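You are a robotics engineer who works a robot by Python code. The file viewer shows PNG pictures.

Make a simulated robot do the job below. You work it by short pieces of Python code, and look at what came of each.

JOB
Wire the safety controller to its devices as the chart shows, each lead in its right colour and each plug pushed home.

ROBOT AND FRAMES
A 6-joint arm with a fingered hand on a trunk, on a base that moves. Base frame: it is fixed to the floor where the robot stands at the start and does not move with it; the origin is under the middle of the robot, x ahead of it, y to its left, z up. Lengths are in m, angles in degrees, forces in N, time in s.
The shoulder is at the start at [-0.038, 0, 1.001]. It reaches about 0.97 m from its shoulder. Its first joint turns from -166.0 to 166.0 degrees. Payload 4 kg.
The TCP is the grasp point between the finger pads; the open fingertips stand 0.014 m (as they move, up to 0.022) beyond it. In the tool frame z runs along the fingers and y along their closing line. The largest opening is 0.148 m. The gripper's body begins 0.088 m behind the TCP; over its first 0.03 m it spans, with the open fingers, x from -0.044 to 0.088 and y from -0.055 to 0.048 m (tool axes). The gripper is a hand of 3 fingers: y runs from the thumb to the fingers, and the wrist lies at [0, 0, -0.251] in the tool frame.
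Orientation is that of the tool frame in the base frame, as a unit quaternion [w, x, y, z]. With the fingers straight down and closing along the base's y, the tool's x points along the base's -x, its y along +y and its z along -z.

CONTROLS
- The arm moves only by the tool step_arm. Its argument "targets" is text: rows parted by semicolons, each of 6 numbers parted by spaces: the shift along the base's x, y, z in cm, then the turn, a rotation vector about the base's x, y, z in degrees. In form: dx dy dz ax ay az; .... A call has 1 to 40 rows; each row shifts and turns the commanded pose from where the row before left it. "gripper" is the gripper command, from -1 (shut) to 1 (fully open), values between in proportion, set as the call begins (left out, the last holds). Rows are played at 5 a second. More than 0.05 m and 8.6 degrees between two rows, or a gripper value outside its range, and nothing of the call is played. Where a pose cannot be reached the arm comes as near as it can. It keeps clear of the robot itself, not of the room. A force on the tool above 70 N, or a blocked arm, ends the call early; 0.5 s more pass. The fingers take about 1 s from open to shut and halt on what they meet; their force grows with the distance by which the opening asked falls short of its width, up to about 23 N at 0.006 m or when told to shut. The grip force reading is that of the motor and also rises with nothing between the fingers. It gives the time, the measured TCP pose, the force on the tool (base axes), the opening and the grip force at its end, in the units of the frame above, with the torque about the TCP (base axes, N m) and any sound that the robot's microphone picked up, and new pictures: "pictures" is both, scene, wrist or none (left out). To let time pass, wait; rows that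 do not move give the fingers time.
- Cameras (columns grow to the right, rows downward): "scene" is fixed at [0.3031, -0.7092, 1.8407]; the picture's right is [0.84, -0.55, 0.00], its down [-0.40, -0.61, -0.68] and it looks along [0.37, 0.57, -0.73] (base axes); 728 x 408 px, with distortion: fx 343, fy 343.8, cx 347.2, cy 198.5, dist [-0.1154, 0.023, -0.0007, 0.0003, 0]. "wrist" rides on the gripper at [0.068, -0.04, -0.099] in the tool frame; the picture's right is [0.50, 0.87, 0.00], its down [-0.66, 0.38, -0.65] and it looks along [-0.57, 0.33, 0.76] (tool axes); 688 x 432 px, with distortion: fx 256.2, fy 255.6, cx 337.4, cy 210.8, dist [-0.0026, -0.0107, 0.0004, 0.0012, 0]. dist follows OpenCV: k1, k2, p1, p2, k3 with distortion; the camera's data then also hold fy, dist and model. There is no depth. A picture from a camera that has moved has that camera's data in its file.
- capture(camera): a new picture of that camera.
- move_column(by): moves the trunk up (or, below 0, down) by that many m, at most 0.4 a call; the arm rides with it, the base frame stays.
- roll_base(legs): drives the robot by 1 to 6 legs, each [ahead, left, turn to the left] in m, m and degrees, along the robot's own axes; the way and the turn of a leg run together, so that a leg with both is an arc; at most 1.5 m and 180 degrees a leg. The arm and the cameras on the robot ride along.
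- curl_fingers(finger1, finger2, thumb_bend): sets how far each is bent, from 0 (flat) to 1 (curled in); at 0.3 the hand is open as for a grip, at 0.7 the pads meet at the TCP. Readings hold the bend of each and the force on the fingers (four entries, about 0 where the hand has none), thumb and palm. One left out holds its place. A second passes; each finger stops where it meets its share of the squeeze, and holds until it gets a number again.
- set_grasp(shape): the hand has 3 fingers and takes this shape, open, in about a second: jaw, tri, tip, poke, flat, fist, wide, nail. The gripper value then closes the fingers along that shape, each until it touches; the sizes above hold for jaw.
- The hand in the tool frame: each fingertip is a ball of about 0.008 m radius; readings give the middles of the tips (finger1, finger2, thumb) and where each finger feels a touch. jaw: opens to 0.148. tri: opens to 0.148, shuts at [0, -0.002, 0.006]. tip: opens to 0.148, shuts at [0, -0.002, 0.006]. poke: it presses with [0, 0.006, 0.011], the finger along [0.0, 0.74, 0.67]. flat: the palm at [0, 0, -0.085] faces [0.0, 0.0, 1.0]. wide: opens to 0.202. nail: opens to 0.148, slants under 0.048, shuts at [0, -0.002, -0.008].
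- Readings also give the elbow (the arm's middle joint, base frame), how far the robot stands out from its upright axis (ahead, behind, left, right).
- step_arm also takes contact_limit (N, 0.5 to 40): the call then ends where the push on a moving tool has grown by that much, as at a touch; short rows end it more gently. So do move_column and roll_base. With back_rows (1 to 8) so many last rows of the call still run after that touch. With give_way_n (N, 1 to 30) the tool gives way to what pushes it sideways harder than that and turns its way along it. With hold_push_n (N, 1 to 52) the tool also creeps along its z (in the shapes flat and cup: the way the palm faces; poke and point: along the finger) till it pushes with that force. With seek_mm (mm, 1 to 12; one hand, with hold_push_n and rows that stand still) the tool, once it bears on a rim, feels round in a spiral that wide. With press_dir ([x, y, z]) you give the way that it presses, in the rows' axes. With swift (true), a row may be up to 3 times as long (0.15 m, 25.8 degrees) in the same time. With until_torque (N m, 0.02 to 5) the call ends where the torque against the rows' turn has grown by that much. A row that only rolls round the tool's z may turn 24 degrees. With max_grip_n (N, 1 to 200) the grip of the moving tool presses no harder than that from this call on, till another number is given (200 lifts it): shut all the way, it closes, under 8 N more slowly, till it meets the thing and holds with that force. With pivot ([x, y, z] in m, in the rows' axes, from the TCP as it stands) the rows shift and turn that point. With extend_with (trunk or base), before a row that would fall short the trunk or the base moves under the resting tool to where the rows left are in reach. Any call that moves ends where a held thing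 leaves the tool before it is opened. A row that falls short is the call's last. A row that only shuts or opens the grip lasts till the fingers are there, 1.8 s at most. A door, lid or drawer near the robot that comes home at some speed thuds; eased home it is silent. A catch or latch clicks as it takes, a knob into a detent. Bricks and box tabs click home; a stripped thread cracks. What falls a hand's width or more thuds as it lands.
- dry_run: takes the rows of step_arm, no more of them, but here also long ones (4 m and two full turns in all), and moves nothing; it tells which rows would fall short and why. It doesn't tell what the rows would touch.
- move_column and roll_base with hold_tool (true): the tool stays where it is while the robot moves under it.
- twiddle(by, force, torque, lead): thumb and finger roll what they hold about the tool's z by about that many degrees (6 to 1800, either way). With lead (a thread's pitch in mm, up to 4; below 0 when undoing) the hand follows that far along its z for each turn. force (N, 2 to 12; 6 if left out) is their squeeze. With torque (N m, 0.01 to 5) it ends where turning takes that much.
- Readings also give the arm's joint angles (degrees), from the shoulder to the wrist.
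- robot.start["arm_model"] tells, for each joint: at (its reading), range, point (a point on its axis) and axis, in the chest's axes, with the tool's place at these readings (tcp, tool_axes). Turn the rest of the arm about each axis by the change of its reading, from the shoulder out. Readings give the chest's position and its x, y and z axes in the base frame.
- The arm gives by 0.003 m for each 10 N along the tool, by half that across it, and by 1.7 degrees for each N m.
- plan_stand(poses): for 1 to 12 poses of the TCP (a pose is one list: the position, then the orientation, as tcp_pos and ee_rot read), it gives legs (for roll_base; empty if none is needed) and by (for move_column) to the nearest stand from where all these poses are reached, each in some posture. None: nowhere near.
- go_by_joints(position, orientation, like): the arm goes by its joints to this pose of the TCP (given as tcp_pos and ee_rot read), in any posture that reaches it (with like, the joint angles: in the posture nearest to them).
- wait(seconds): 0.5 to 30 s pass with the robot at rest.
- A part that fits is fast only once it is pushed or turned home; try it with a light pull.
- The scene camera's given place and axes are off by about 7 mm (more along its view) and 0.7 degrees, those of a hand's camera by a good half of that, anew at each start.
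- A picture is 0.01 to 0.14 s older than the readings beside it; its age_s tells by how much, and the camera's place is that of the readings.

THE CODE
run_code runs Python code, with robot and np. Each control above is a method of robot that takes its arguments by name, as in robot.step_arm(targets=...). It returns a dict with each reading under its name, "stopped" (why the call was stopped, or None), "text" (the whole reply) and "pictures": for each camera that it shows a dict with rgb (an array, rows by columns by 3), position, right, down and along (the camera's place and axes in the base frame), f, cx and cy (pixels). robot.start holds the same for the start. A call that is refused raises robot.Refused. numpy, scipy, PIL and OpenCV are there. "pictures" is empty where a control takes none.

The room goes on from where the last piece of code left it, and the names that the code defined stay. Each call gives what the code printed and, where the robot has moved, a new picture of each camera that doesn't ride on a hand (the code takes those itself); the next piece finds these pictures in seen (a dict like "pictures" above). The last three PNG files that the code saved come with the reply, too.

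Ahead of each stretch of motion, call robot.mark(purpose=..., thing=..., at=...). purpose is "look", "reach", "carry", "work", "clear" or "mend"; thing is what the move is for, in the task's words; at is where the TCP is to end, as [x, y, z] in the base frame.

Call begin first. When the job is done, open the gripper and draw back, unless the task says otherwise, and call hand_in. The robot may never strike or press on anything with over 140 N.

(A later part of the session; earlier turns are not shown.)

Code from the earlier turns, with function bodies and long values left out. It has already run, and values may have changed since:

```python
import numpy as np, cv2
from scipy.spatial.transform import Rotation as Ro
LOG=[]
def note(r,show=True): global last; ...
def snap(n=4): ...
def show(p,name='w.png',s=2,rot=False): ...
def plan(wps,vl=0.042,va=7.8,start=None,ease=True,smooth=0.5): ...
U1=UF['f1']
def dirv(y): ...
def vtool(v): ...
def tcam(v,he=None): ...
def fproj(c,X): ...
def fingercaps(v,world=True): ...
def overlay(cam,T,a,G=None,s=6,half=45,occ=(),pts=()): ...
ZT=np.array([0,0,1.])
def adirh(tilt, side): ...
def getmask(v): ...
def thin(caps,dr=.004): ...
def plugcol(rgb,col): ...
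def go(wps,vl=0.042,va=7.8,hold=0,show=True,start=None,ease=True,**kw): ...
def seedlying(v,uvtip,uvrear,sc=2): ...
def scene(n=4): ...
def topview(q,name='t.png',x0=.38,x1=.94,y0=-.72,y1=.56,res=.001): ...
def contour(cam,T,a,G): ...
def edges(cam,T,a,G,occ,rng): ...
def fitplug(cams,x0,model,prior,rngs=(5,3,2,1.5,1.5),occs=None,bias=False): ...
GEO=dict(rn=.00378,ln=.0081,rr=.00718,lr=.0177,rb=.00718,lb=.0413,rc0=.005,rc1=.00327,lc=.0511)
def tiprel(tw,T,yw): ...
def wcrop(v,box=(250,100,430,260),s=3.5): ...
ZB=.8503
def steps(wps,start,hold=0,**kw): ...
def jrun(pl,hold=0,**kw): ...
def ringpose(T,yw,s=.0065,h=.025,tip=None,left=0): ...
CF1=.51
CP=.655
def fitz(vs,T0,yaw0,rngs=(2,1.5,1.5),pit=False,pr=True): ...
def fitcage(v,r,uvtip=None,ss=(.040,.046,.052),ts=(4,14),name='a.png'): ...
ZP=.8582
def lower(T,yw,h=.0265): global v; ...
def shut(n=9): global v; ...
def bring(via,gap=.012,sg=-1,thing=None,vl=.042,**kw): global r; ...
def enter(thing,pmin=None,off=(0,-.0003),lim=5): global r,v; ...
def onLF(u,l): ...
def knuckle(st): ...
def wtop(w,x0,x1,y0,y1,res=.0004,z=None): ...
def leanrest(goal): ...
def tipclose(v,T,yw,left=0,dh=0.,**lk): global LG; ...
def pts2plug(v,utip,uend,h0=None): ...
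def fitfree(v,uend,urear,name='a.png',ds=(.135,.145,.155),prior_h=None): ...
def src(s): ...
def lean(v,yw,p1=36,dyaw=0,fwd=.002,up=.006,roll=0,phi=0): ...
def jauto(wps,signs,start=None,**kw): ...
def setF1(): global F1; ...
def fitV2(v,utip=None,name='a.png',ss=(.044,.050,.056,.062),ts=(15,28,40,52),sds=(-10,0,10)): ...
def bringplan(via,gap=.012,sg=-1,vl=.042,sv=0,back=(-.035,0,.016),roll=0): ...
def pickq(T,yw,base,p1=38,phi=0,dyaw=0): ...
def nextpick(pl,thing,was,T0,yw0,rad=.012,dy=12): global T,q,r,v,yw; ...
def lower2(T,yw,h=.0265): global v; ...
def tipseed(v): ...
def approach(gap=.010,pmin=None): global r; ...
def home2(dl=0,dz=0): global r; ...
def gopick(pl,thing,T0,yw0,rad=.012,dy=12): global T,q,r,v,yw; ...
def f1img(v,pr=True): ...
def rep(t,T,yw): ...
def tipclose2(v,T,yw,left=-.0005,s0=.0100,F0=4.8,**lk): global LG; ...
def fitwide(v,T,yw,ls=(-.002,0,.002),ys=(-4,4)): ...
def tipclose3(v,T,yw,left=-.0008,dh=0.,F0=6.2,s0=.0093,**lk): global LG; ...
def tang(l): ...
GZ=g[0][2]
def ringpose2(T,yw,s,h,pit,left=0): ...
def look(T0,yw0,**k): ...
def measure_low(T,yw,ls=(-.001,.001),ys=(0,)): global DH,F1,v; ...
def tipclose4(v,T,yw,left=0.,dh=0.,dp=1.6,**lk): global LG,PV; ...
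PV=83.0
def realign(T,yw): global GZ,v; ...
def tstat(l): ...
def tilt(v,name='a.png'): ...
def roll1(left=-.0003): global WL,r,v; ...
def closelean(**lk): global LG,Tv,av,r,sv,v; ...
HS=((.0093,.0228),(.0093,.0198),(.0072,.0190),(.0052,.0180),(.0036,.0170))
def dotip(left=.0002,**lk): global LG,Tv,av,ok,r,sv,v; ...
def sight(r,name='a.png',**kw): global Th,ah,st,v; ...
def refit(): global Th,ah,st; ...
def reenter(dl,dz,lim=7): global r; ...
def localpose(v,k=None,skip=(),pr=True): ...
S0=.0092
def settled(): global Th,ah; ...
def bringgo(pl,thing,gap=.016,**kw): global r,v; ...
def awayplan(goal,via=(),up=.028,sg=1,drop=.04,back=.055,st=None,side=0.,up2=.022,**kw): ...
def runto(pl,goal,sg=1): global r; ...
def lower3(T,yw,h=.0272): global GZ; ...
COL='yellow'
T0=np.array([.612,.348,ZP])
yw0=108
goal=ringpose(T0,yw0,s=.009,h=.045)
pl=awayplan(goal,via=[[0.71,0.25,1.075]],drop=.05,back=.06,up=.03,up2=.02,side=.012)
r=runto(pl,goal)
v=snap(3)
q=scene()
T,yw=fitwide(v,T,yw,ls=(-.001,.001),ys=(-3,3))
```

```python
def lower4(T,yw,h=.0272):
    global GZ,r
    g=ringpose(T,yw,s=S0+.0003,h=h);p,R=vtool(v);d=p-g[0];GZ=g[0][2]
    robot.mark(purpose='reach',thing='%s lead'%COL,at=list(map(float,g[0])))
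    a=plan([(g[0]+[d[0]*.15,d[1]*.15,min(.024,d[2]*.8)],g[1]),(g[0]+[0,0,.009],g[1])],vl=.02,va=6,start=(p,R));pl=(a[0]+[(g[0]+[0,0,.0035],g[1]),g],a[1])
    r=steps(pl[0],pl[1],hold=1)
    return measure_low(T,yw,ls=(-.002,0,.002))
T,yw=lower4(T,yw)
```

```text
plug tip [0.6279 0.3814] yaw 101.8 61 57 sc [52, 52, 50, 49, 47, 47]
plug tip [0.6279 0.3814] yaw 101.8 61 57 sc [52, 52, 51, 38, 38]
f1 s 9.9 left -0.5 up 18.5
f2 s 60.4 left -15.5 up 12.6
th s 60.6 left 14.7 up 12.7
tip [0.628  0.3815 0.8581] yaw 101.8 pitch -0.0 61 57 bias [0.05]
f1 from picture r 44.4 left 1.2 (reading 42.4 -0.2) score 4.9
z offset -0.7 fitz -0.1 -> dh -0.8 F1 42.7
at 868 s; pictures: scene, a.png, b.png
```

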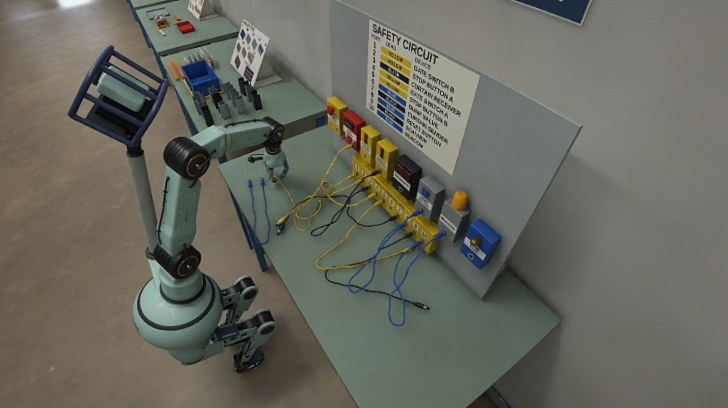

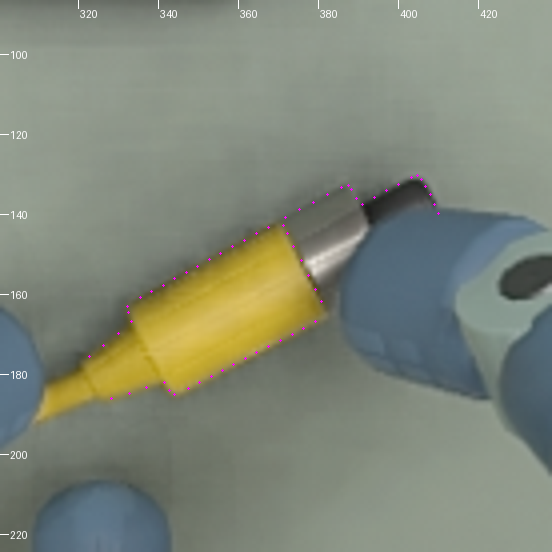

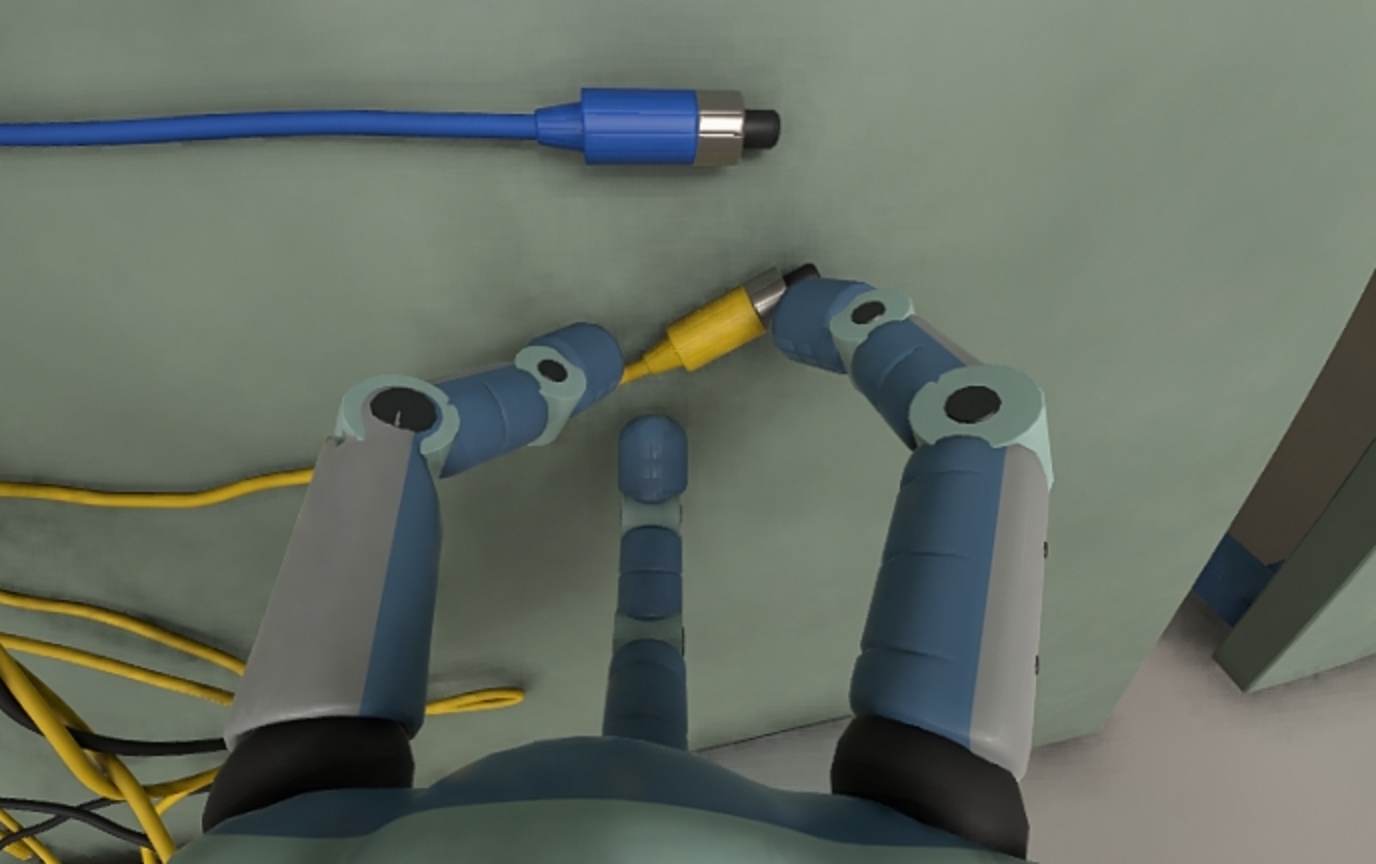

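```python
F1=U1*.0429+ZT*.006;DH=-.0006
dotip(left=0.0001,p1=35,phi=0,up=.007,fwd=0.)
```

```text
n 13 q end [  2.  14.  99.  54.  80. -68.] min [-21.   7.  93.   2.  65. -68.] max [  2.  14.  99.  54.  80. -22.] maxstep [4. 2. 1. 9. 4. 8.] err 0.000
dry: every row is in reach
moved | t 872.8 None err mm 1.1 deg 0.3 q [2.4, 14.1, 0.0, 99.0, 54.0, 79.8, -68.1] F [-0.2, -1.3, -0.2] ff [0.2, 2.3, 0.0, 0.0, 1.3, 0.0] []
869.3 [5.4, 0.1, 0.0, 0.1, 0.0, 0.0] h [19.8 13.  13.3] s 0.3 l 4.1 back 22 left -19 d 6.4
870.7 [0.1, 2.0, 0.0, 0.0, 1.5, 0.0] h [15.2  9.9 11.8] s -0.5 l 8.1 None
True
in V: s 48.0 left -2.1 above 7.5 tilt 41.3 side -0.2 low 20.7 world pitch 6 sc [14, 12, 12, 8, 7]
at 873 s; pictures: scene, b.png, a.png
```

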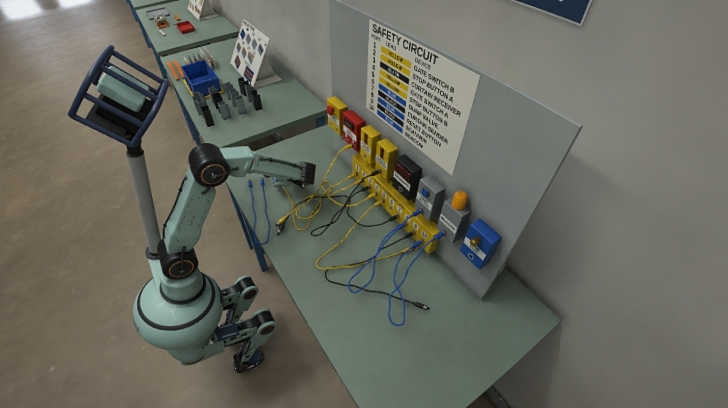

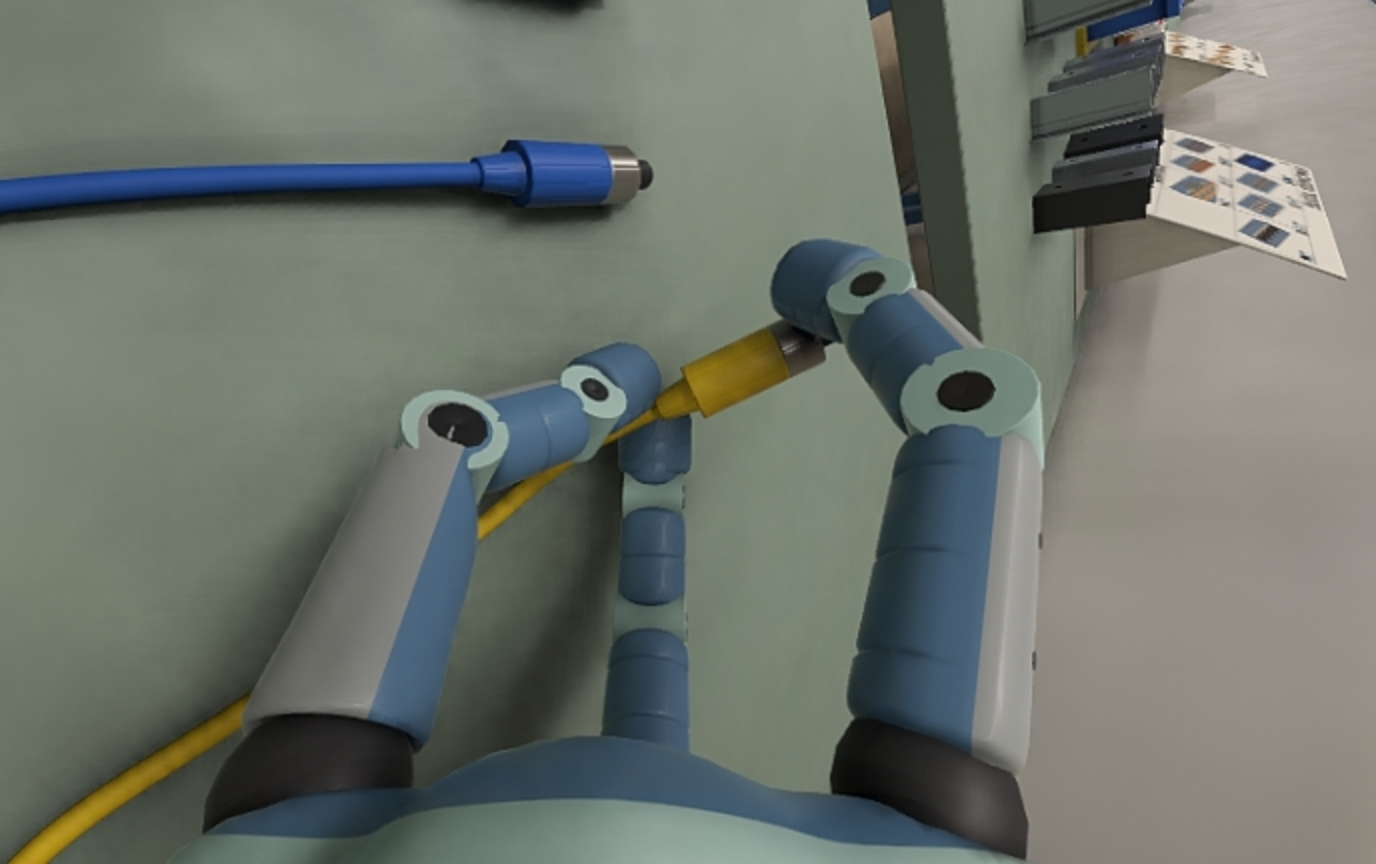

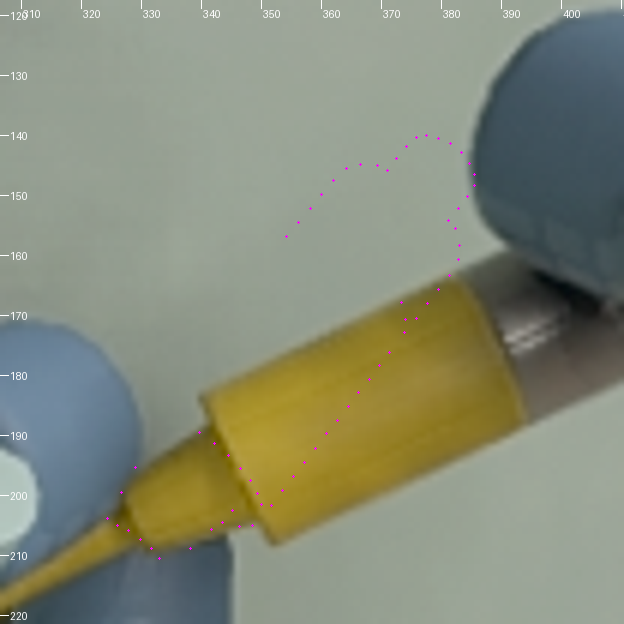

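```python
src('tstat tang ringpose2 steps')
print(len(LOG),type(LOG[-1]),[k_ for k_ in LOG[-1].keys()])
for l in LOG[-5:]:
    p=np.array(l['tcp_pos']);print(l['time'],p.round(4),'rel s %.1f left %.1f h %.1f'%(-(p-T)@dirv(yw)*1e3,(p-T)@dirv(yw+90)*1e3,(p[2]-ZB)*1e3),l['fingertips'],l['bend'])
for s,h in HS:
    p=ringpose2(T,yw,s,h+DH,PV,.0001)[0];print('cmd s %.1f left %.1f h %.1f'%(-(p-T)@dirv(yw)*1e3,(p-T)@dirv(yw+90)*1e3,(p[2]-ZB)*1e3))
```

```text
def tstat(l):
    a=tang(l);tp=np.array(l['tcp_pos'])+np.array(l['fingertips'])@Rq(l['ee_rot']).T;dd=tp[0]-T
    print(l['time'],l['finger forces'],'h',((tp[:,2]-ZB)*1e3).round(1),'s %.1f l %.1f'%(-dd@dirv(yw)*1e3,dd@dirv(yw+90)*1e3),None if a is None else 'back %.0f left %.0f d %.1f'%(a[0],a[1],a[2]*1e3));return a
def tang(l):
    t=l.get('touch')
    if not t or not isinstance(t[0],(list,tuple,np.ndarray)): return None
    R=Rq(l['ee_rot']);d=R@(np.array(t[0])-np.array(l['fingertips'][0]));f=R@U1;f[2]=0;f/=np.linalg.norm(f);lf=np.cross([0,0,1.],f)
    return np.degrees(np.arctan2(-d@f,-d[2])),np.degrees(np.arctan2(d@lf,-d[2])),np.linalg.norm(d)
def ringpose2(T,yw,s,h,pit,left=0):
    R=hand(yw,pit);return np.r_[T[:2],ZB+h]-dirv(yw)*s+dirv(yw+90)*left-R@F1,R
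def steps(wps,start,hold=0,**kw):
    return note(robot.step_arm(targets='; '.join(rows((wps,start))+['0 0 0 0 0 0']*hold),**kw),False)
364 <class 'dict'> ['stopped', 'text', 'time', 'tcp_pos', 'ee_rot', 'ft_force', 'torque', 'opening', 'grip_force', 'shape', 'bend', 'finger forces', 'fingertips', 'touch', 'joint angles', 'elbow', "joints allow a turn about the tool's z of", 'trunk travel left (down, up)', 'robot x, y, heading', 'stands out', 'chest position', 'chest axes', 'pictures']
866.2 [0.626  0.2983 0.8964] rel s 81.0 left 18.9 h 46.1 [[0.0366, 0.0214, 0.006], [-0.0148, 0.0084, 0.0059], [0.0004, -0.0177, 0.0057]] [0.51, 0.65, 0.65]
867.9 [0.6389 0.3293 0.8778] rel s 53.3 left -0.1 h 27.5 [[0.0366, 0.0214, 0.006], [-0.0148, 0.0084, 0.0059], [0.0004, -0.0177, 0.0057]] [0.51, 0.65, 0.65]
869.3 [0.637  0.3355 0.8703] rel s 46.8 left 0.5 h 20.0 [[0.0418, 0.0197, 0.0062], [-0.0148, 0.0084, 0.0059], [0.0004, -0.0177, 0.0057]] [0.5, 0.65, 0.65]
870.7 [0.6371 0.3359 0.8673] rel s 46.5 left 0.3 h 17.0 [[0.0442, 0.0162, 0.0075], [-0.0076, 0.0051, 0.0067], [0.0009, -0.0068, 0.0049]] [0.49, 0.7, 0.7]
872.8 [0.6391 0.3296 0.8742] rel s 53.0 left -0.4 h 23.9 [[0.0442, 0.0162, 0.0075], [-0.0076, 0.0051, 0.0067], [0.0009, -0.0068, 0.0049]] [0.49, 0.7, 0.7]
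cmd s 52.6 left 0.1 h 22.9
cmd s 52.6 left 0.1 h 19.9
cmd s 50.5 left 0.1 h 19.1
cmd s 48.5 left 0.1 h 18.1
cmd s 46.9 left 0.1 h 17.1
at 873 s; pictures: none, as the robot has not moved
```

```python
g=ringpose2(T,yw,.005,.0225,PV,0.)
robot.mark(purpose='mend',thing='yellow lead of port 2',at=list(map(float,g[0])))
r=jrun(leanrest(g),hold=0)
r=note(robot.curl_fingers(finger1=CF1,finger2=CP,thumb_bend=CP),False);print(r['bend'],r['fingertips'],r['finger forces'])
v=snap(3);show(v,'b.png');q=scene();topview(q,'t.png')
```

```text
moved | t 874.7 None err mm 2.3 deg 0.2 q [-21.3, 6.6, 0.0, 93.3, 2.3, 66.0, -22.2] F [-0.1, -0.3, 0.3] ff [0.2, 2.2, 0.0, 0.0, 1.0, 0.0] []
[0.51, 0.65, 0.65] [[0.0362, 0.0216, 0.0057], [-0.0152, 0.0089, 0.0061], [0.0001, -0.0166, 0.0061]] [0.0, 0.0, 0.0, 0.0, 0.0, 0.0]
at 876 s; pictures: scene, b.png, t.png
```

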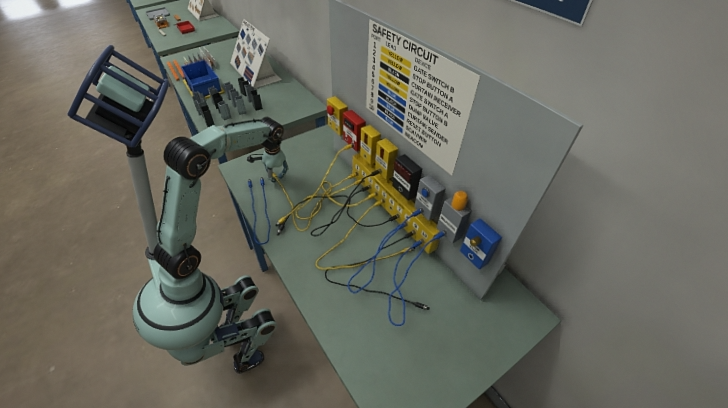

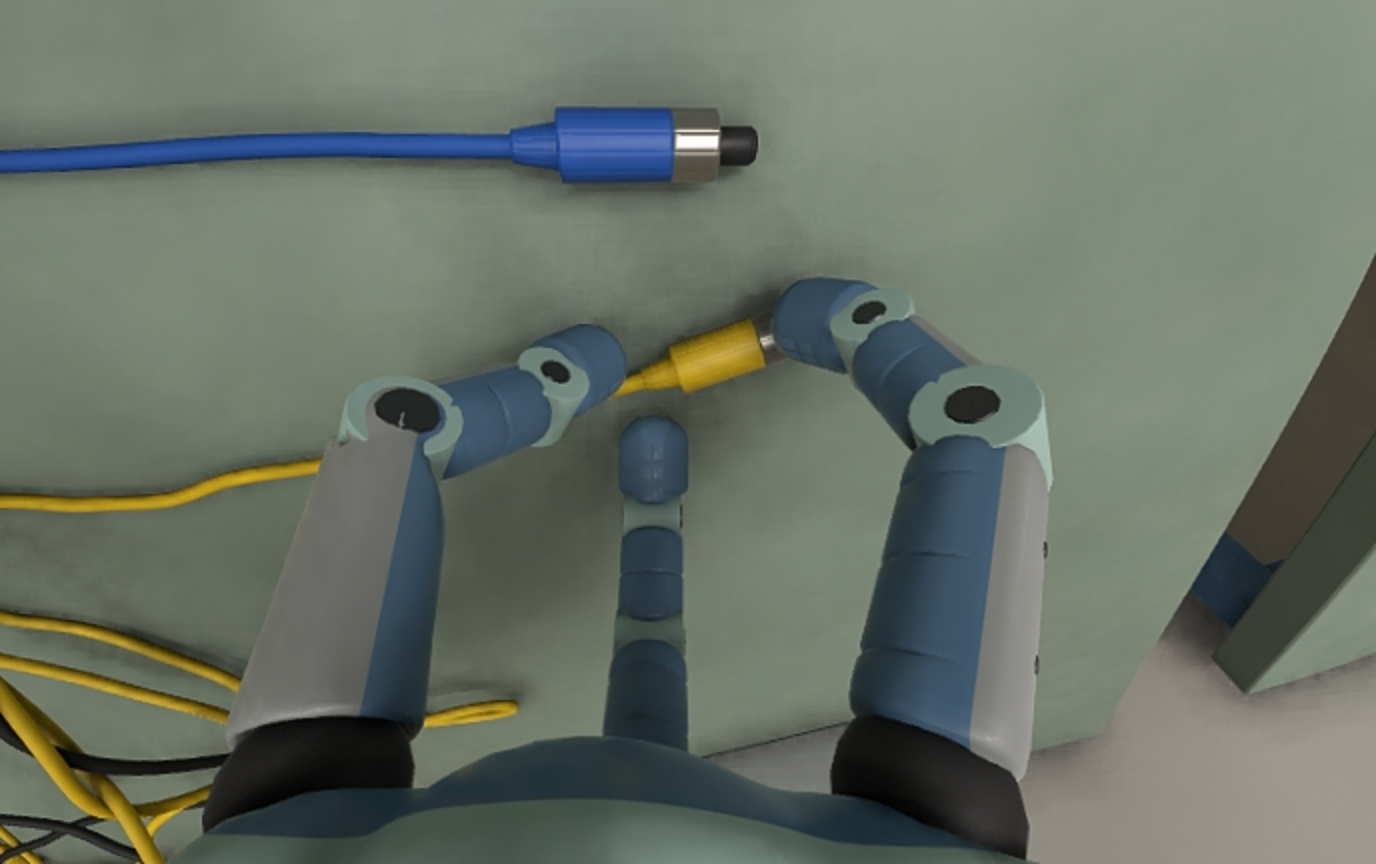

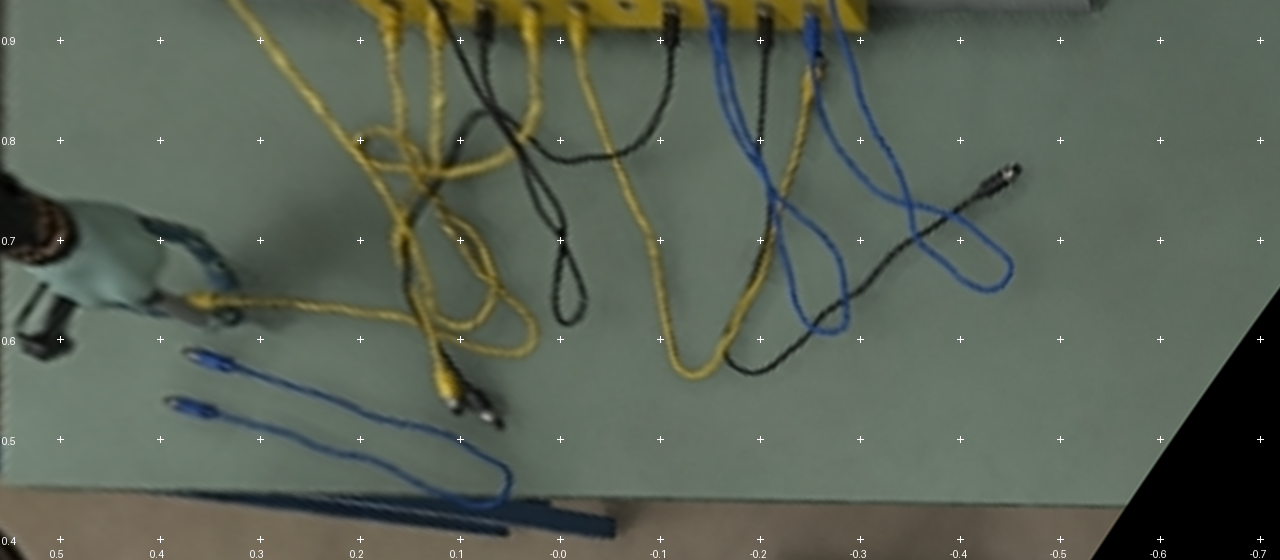

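```python
a_,y_=seedlying(v,(762,345),(640,380));print(a_,y_)
T=a_+dirv(y_)*.019;T,yw=fitwide(v,T,y_,ls=(-.001,.001),ys=(-3,3))
pp,RR=vtool(v);tiprel(pp+v['tips']@RR.T,T,yw)
```

```text
[0.64184602 0.36959576 0.8582    ] 87.23727978209246
plug tip [0.6406 0.3866] yaw 90.5 48 46 sc [41, 41, 41, 41, 40, 40]
plug tip [0.6405 0.3866] yaw 90.6 48 46 sc [41, 41, 41, 40, 39]
f1 s 8.5 left 11.4 up 18.4
f2 s 55.1 left -12.9 up 11.5
th s 60.4 left 16.4 up 11.5
at 876 s; pictures: a.png
```

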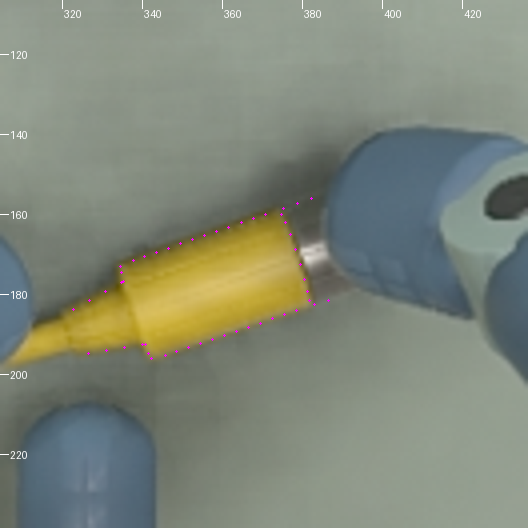

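```python
g=ringpose(T,yw,s=S0+.0005,h=.0272,left=-.0005);p,R=vtool(v);GZ=g[0][2]
robot.mark(purpose='mend',thing='yellow lead of port 2',at=list(map(float,g[0])))
r=go([((p+g[0])/2+[0,0,.003],Ro.from_matrix([R,g[1]]).mean().as_matrix()),(g[0]+[0,0,.0015],g[1]),g],vl=.008,va=4,start=(p,R),hold=1,show=False)
T,yw=measure_low(T,yw,ls=(-.002,0,.002),ys=(-3,3))
```

```text
plug tip [0.6398 0.3858] yaw 90.9 60 55 sc [53, 53, 53, 53, 52, 52]
plug tip [0.6398 0.3858] yaw 90.9 60 56 sc [53, 53, 53, 44, 34]
f1 s 11.3 left -2.6 up 16.9
f2 s 61.2 left -15.8 up 10.3
th s 61.2 left 12.6 up 10.6
tip [0.6397 0.3858 0.8584] yaw 90.9 pitch -0.0 60 56 bias [0.01]
f1 from picture r 44.6 left 1.2 (reading 42.2 -0.6) score 5.3
z offset -2.4 fitz 0.2 -> dh -1.0 F1 42.7
at 877 s; pictures: scene, a.png, b.png
```

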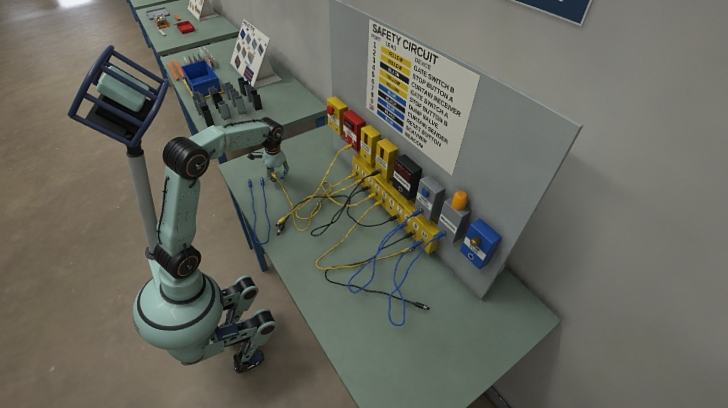

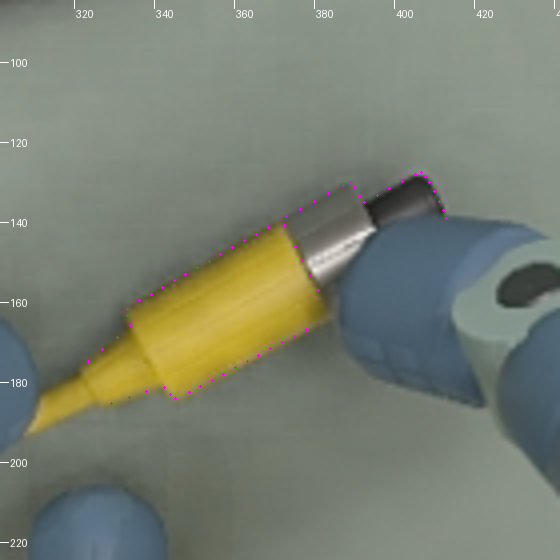

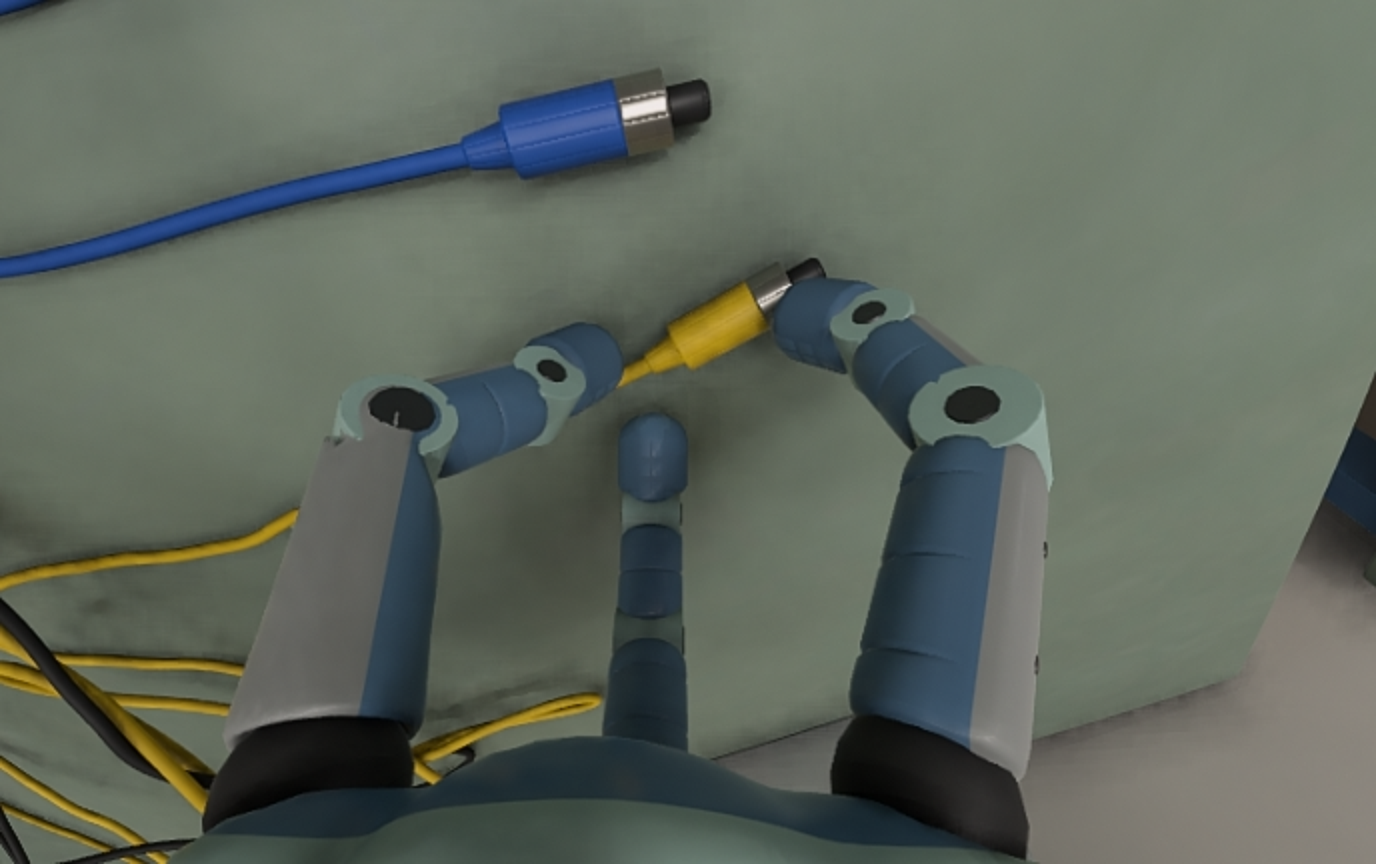

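```python
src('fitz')
COL='blue'
Tb,yb=seedlying(v,(711,99),(464,153));Tb,yb=fitwide(v,Tb,yb,ls=(0,),ys=(0,));Tz,_=fitz([v],Tb,yb);print(Tb,yb,(Tz[2]-ZP)*1e3)
COL='yellow'
for i in range(2):
    v2=snap(3);Tz,_=fitz([v2],T,yw);print((Tz[2]-ZP)*1e3)
```

```text
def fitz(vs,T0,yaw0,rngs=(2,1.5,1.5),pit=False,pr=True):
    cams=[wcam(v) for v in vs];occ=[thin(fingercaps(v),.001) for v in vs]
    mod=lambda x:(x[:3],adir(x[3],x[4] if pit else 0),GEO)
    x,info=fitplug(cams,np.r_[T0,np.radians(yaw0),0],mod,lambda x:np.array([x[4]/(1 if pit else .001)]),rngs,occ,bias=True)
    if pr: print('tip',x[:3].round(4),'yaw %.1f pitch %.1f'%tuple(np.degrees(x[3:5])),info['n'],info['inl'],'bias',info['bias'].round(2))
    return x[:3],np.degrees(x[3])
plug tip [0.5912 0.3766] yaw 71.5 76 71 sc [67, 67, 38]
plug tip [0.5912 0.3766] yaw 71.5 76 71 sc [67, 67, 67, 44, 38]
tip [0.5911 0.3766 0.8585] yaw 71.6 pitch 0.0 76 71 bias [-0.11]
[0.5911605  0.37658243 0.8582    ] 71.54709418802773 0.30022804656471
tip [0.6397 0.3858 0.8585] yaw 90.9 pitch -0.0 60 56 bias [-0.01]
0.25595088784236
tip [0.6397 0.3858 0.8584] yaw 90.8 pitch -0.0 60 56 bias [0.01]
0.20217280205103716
at 877 s; pictures: a.png
```

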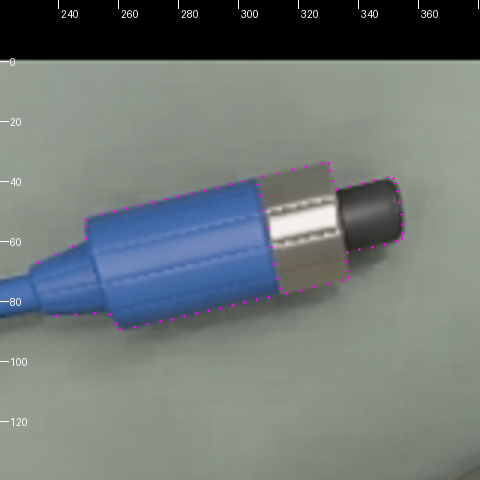

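```python
_ml=measure_low
def measure_low(T,yw,ls=(-.001,.001),ys=(0,)):
    global DH,LEFT,F1
    T,yw=_ml(T,yw,ls,ys);Tz,_=fitz([v],T,yw,pr=False);fz=Tz[2]-ZP
    DH=float(np.clip(.3*DH+.7*(fz-.0015),-.0014,.0012));LEFT=float(np.clip(.58*fz-.0014,-.0016,.0006));F1=U1*.0429+ZT*.006
    print('-> DH %.1f LEFT %.1f'%(DH*1e3,LEFT*1e3));return T,yw
F1=U1*.0429+ZT*.006;DH=-.0012
dotip(left=-.0013,p1=35,phi=0,up=.007,fwd=0.)
```

```text
n 14 q end [  3.  10. 107.  61.  71. -66.] min [-22.   5.  93.   2.  60. -66.] max [  3.  10. 107.  61.  71. -10.] maxstep [4. 2. 2. 9. 4. 9.] err 0.000
dry: every row is in reach
moved | t 882.6 None err mm 0.9 deg 0.3 q [3.0, 9.4, 0.0, 107.2, 60.9, 71.3, -66.9] F [-0.3, -0.4, 0.0] ff [0.0, 0.0, 0.0, 0.1, 0.1, 0.0] []
879.0 [4.7, 0.0, 0.0, 0.0, 0.0, 0.0] h [18.4 12.1 12.4] s 2.1 l -3.9 back 24 left 30 d 5.5
880.4 [3.0, 0.1, 0.1, 0.1, 0.2, 0.0] h [16.6 11.3 12.5] s 5.0 l -4.1 back 29 left 23 d 6.5
True
in V: s 51.4 left 0.1 above 9.7 tilt 25.1 side -3.6 low 14.5 world pitch -10 sc [75, 74, 74, 74, 74]
at 883 s; pictures: scene, b.png, a.png
```

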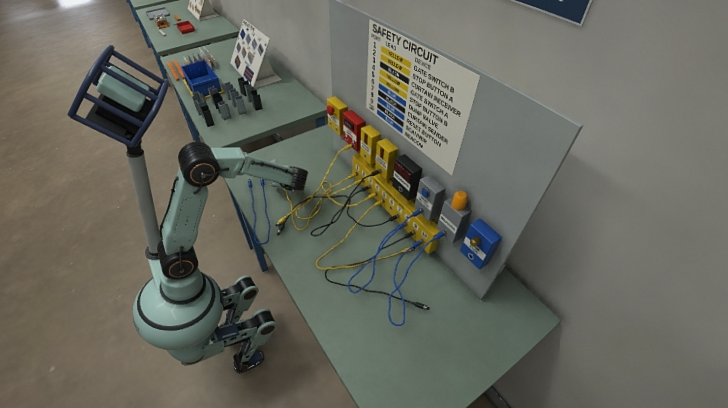

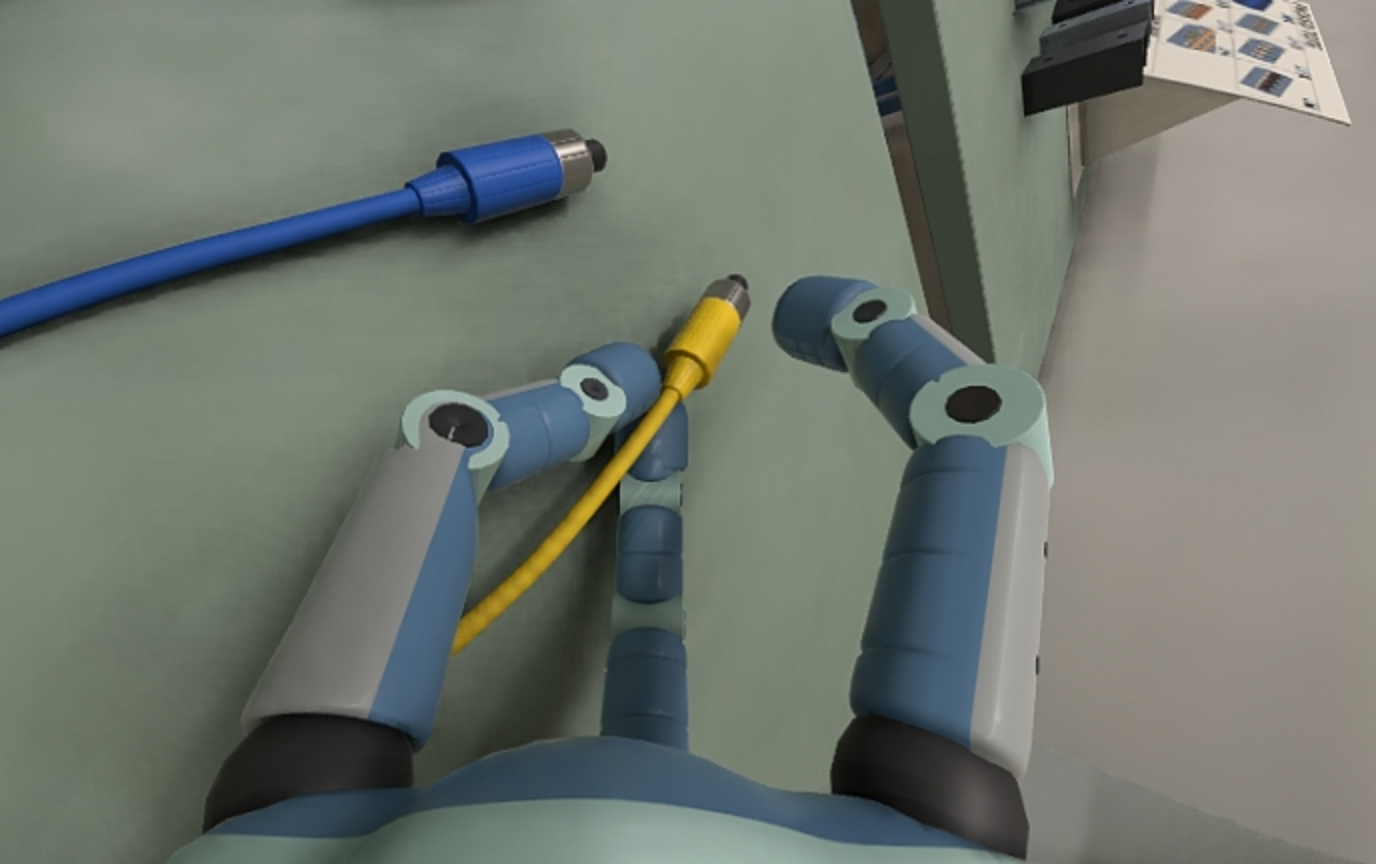

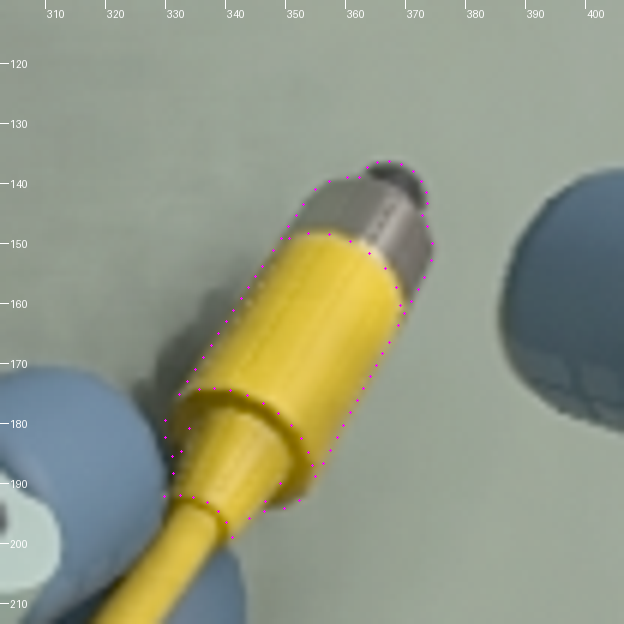

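```python
def measure_low(T,yw,ls=(-.001,.001),ys=(0,)):
    global DH,LEFT,F1
    T,yw=_ml(T,yw,ls,ys);Tz,_=fitz([v],T,yw,pr=False);fz=Tz[2]-ZP
    DH=float(np.clip(.3*DH+.7*(fz-.0015),-.0014,.0012));LEFT=float(np.clip(.5*fz-.0009,-.0012,.0006));F1=U1*.0429+ZT*.006
    print('-> DH %.1f LEFT %.1f'%(DH*1e3,LEFT*1e3));return T,yw
print(GEO)
Tv,av,sv=fitV2(v,ss=(.054,.057),ts=(20,26),sds=(-8,-3))
wcrop(v,(300,120,400,240),7).save('b.png')
```

```text
{'rn': 0.0039, 'ln': 0.0085, 'rr': 0.00725, 'lr': 0.0183, 'rb': 0.00725, 'lb': 0.0421, 'rc0': 0.0049, 'rc1': 0.0033, 'lc': 0.0516}
in V: s 51.4 left 0.1 above 9.7 tilt 25.1 side -3.6 low 14.5 world pitch -10 sc [74, 74, 74, 74, 74]
at 883 s; pictures: a.png, b.png
```

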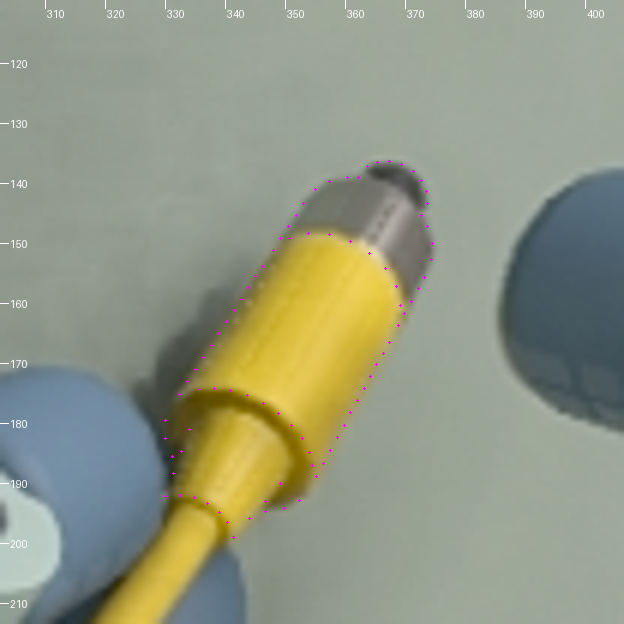

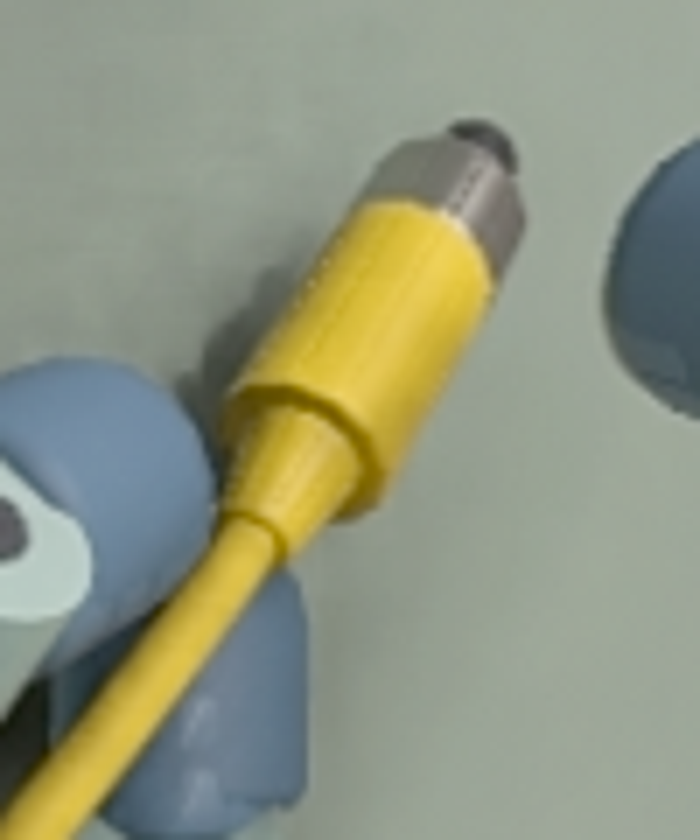

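```python
def freefit(v,x0,name='a.png',bias=False):
    c=tcam(v);c['mask']=getmask(v);c['pmask']=plugcol(v['rgb'],COL).astype(np.float32);o=thin(fingercaps(v,False),.0075)
    M=v['tips'][1:].mean(0);mod=lambda x:(x[:3],adirh(x[3],x[4]),GEO);res=[];cp=np.array([.068,-.04,-.099])
    for f in (1.,1.03,1.06,1.09):
        x1=x0.copy();x1[:3]=cp+(x0[:3]-cp)*f
        x,info=fitplug([c],x1,mod,lambda x:np.zeros(1),(3,2,1.5,1.2),[o],bias=bias)
        q_,n_,w=edges(c,*mod(x),o,1.5);e=((fproj(c,contour(c,*mod(x))[0])-q_)*n_).sum(1)
        T,a,_=mod(x);u=U1-a*(U1@a);u/=np.linalg.norm(u);d=T-M;sc=(np.minimum(w*2,1)*np.exp(-.5*(e/.6)**2)).sum()
        print('s %.1f left %.1f above %.1f tilt %.1f side %.1f sc %.1f'%(d@a*1e3,d@np.cross(u,a)*1e3,d@u*1e3,*np.degrees(x[3:]),sc),info.get('bias'));res.append((sc,x))
    x=max(res,key=lambda t:t[0])[1];T,a,_=mod(x);c=dict(c);c['rgb']=(255*(v['rgb']/255.)**.7).astype(np.uint8);overlay(c,T,a,s=6,half=52,occ=o).save(name);return x
x=freefit(v,fitV2.x)
```

```text
s 53.5 left -1.3 above 7.9 tilt 25.6 side -3.1 sc 76.1 []
s 53.5 left -1.3 above 7.9 tilt 25.6 side -3.1 sc 76.0 []
s 53.7 left -1.4 above 7.7 tilt 25.7 side -3.0 sc 76.3 []
s 53.7 left -1.5 above 7.7 tilt 25.7 side -3.0 sc 76.3 []
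at 883 s; pictures: a.png
```

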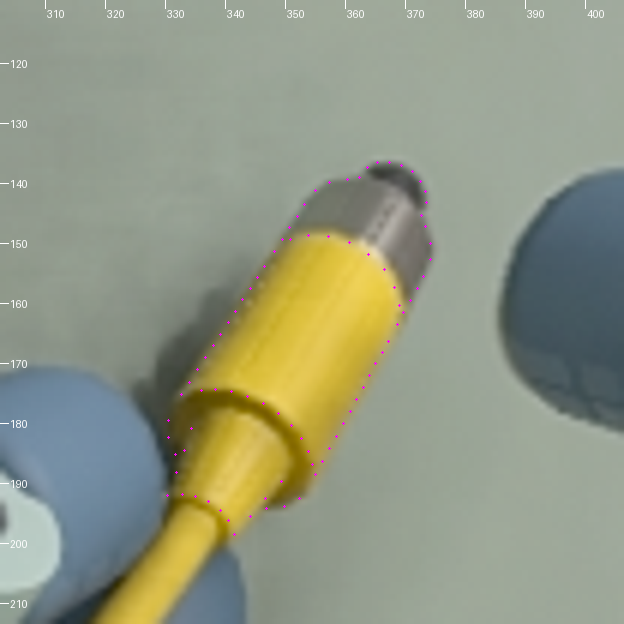

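```python
p,R=vtool(v);d=dirv(yw)*.005+[0,0,.001]
robot.mark(purpose='reach',thing='yellow lead of port 2',at=list(map(float,p+d)))
r=steps([(p+d*.5,R),(p+d,R)],(p,R),hold=1)
v=snap(3);Tv,av,sv=fitV2(v,ss=(.048,.053),ts=(20,30),sds=(-4,));x=freefit(v,fitV2.x)
```

```text
in V: s 51.9 left -0.4 above 9.3 tilt 26.3 side -4.6 low 15.9 world pitch -8 sc [74, 74, 74, 74]
s 54.1 left -1.7 above 7.4 tilt 26.9 side -4.1 sc 76.0 []
s 54.1 left -1.7 above 7.4 tilt 26.9 side -4.1 sc 76.1 []
s 54.2 left -1.8 above 7.3 tilt 26.9 side -4.0 sc 75.9 []
s 54.5 left -2.1 above 7.1 tilt 27.0 side -3.8 sc 76.1 []
at 883 s; pictures: scene, a.png
```

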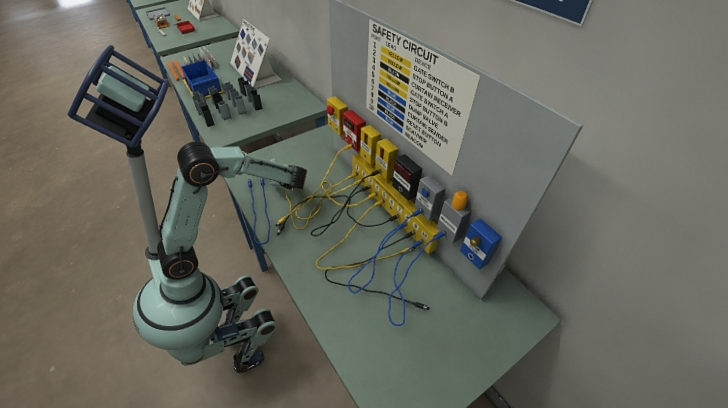

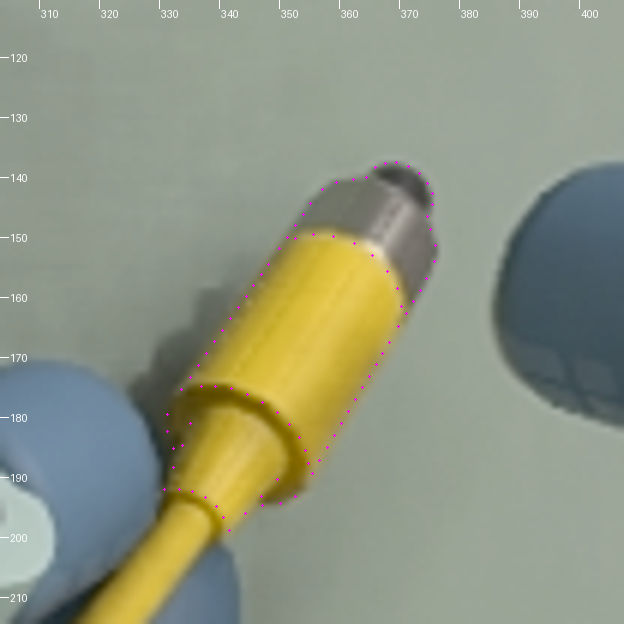

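```python
r=shut(12);Th,ah=fitcage(v,r,ss=(.046,.050,.054,.058),ts=(0,10))
```

```text
885.9 [8.7, 0.0, 0.0, 0.0, 0.0, 0.0] [[0.0127, 0.0078, 0.0048], [-0.0034, 0.0044, 0.0094], [0.0002, -0.0019, 0.0071]] [0.3, 0.0, -0.2] 13.8
cage: tip [0.0151 0.0099 0.0564] tilt 12.4 side 0.1 s 50.0 off l -0.1 h -0.6 sc [(45, 50), (45, 50), (45, 50), (45, 50), (44, 52)]
at 886 s; pictures: scene, b.png, a.png
```

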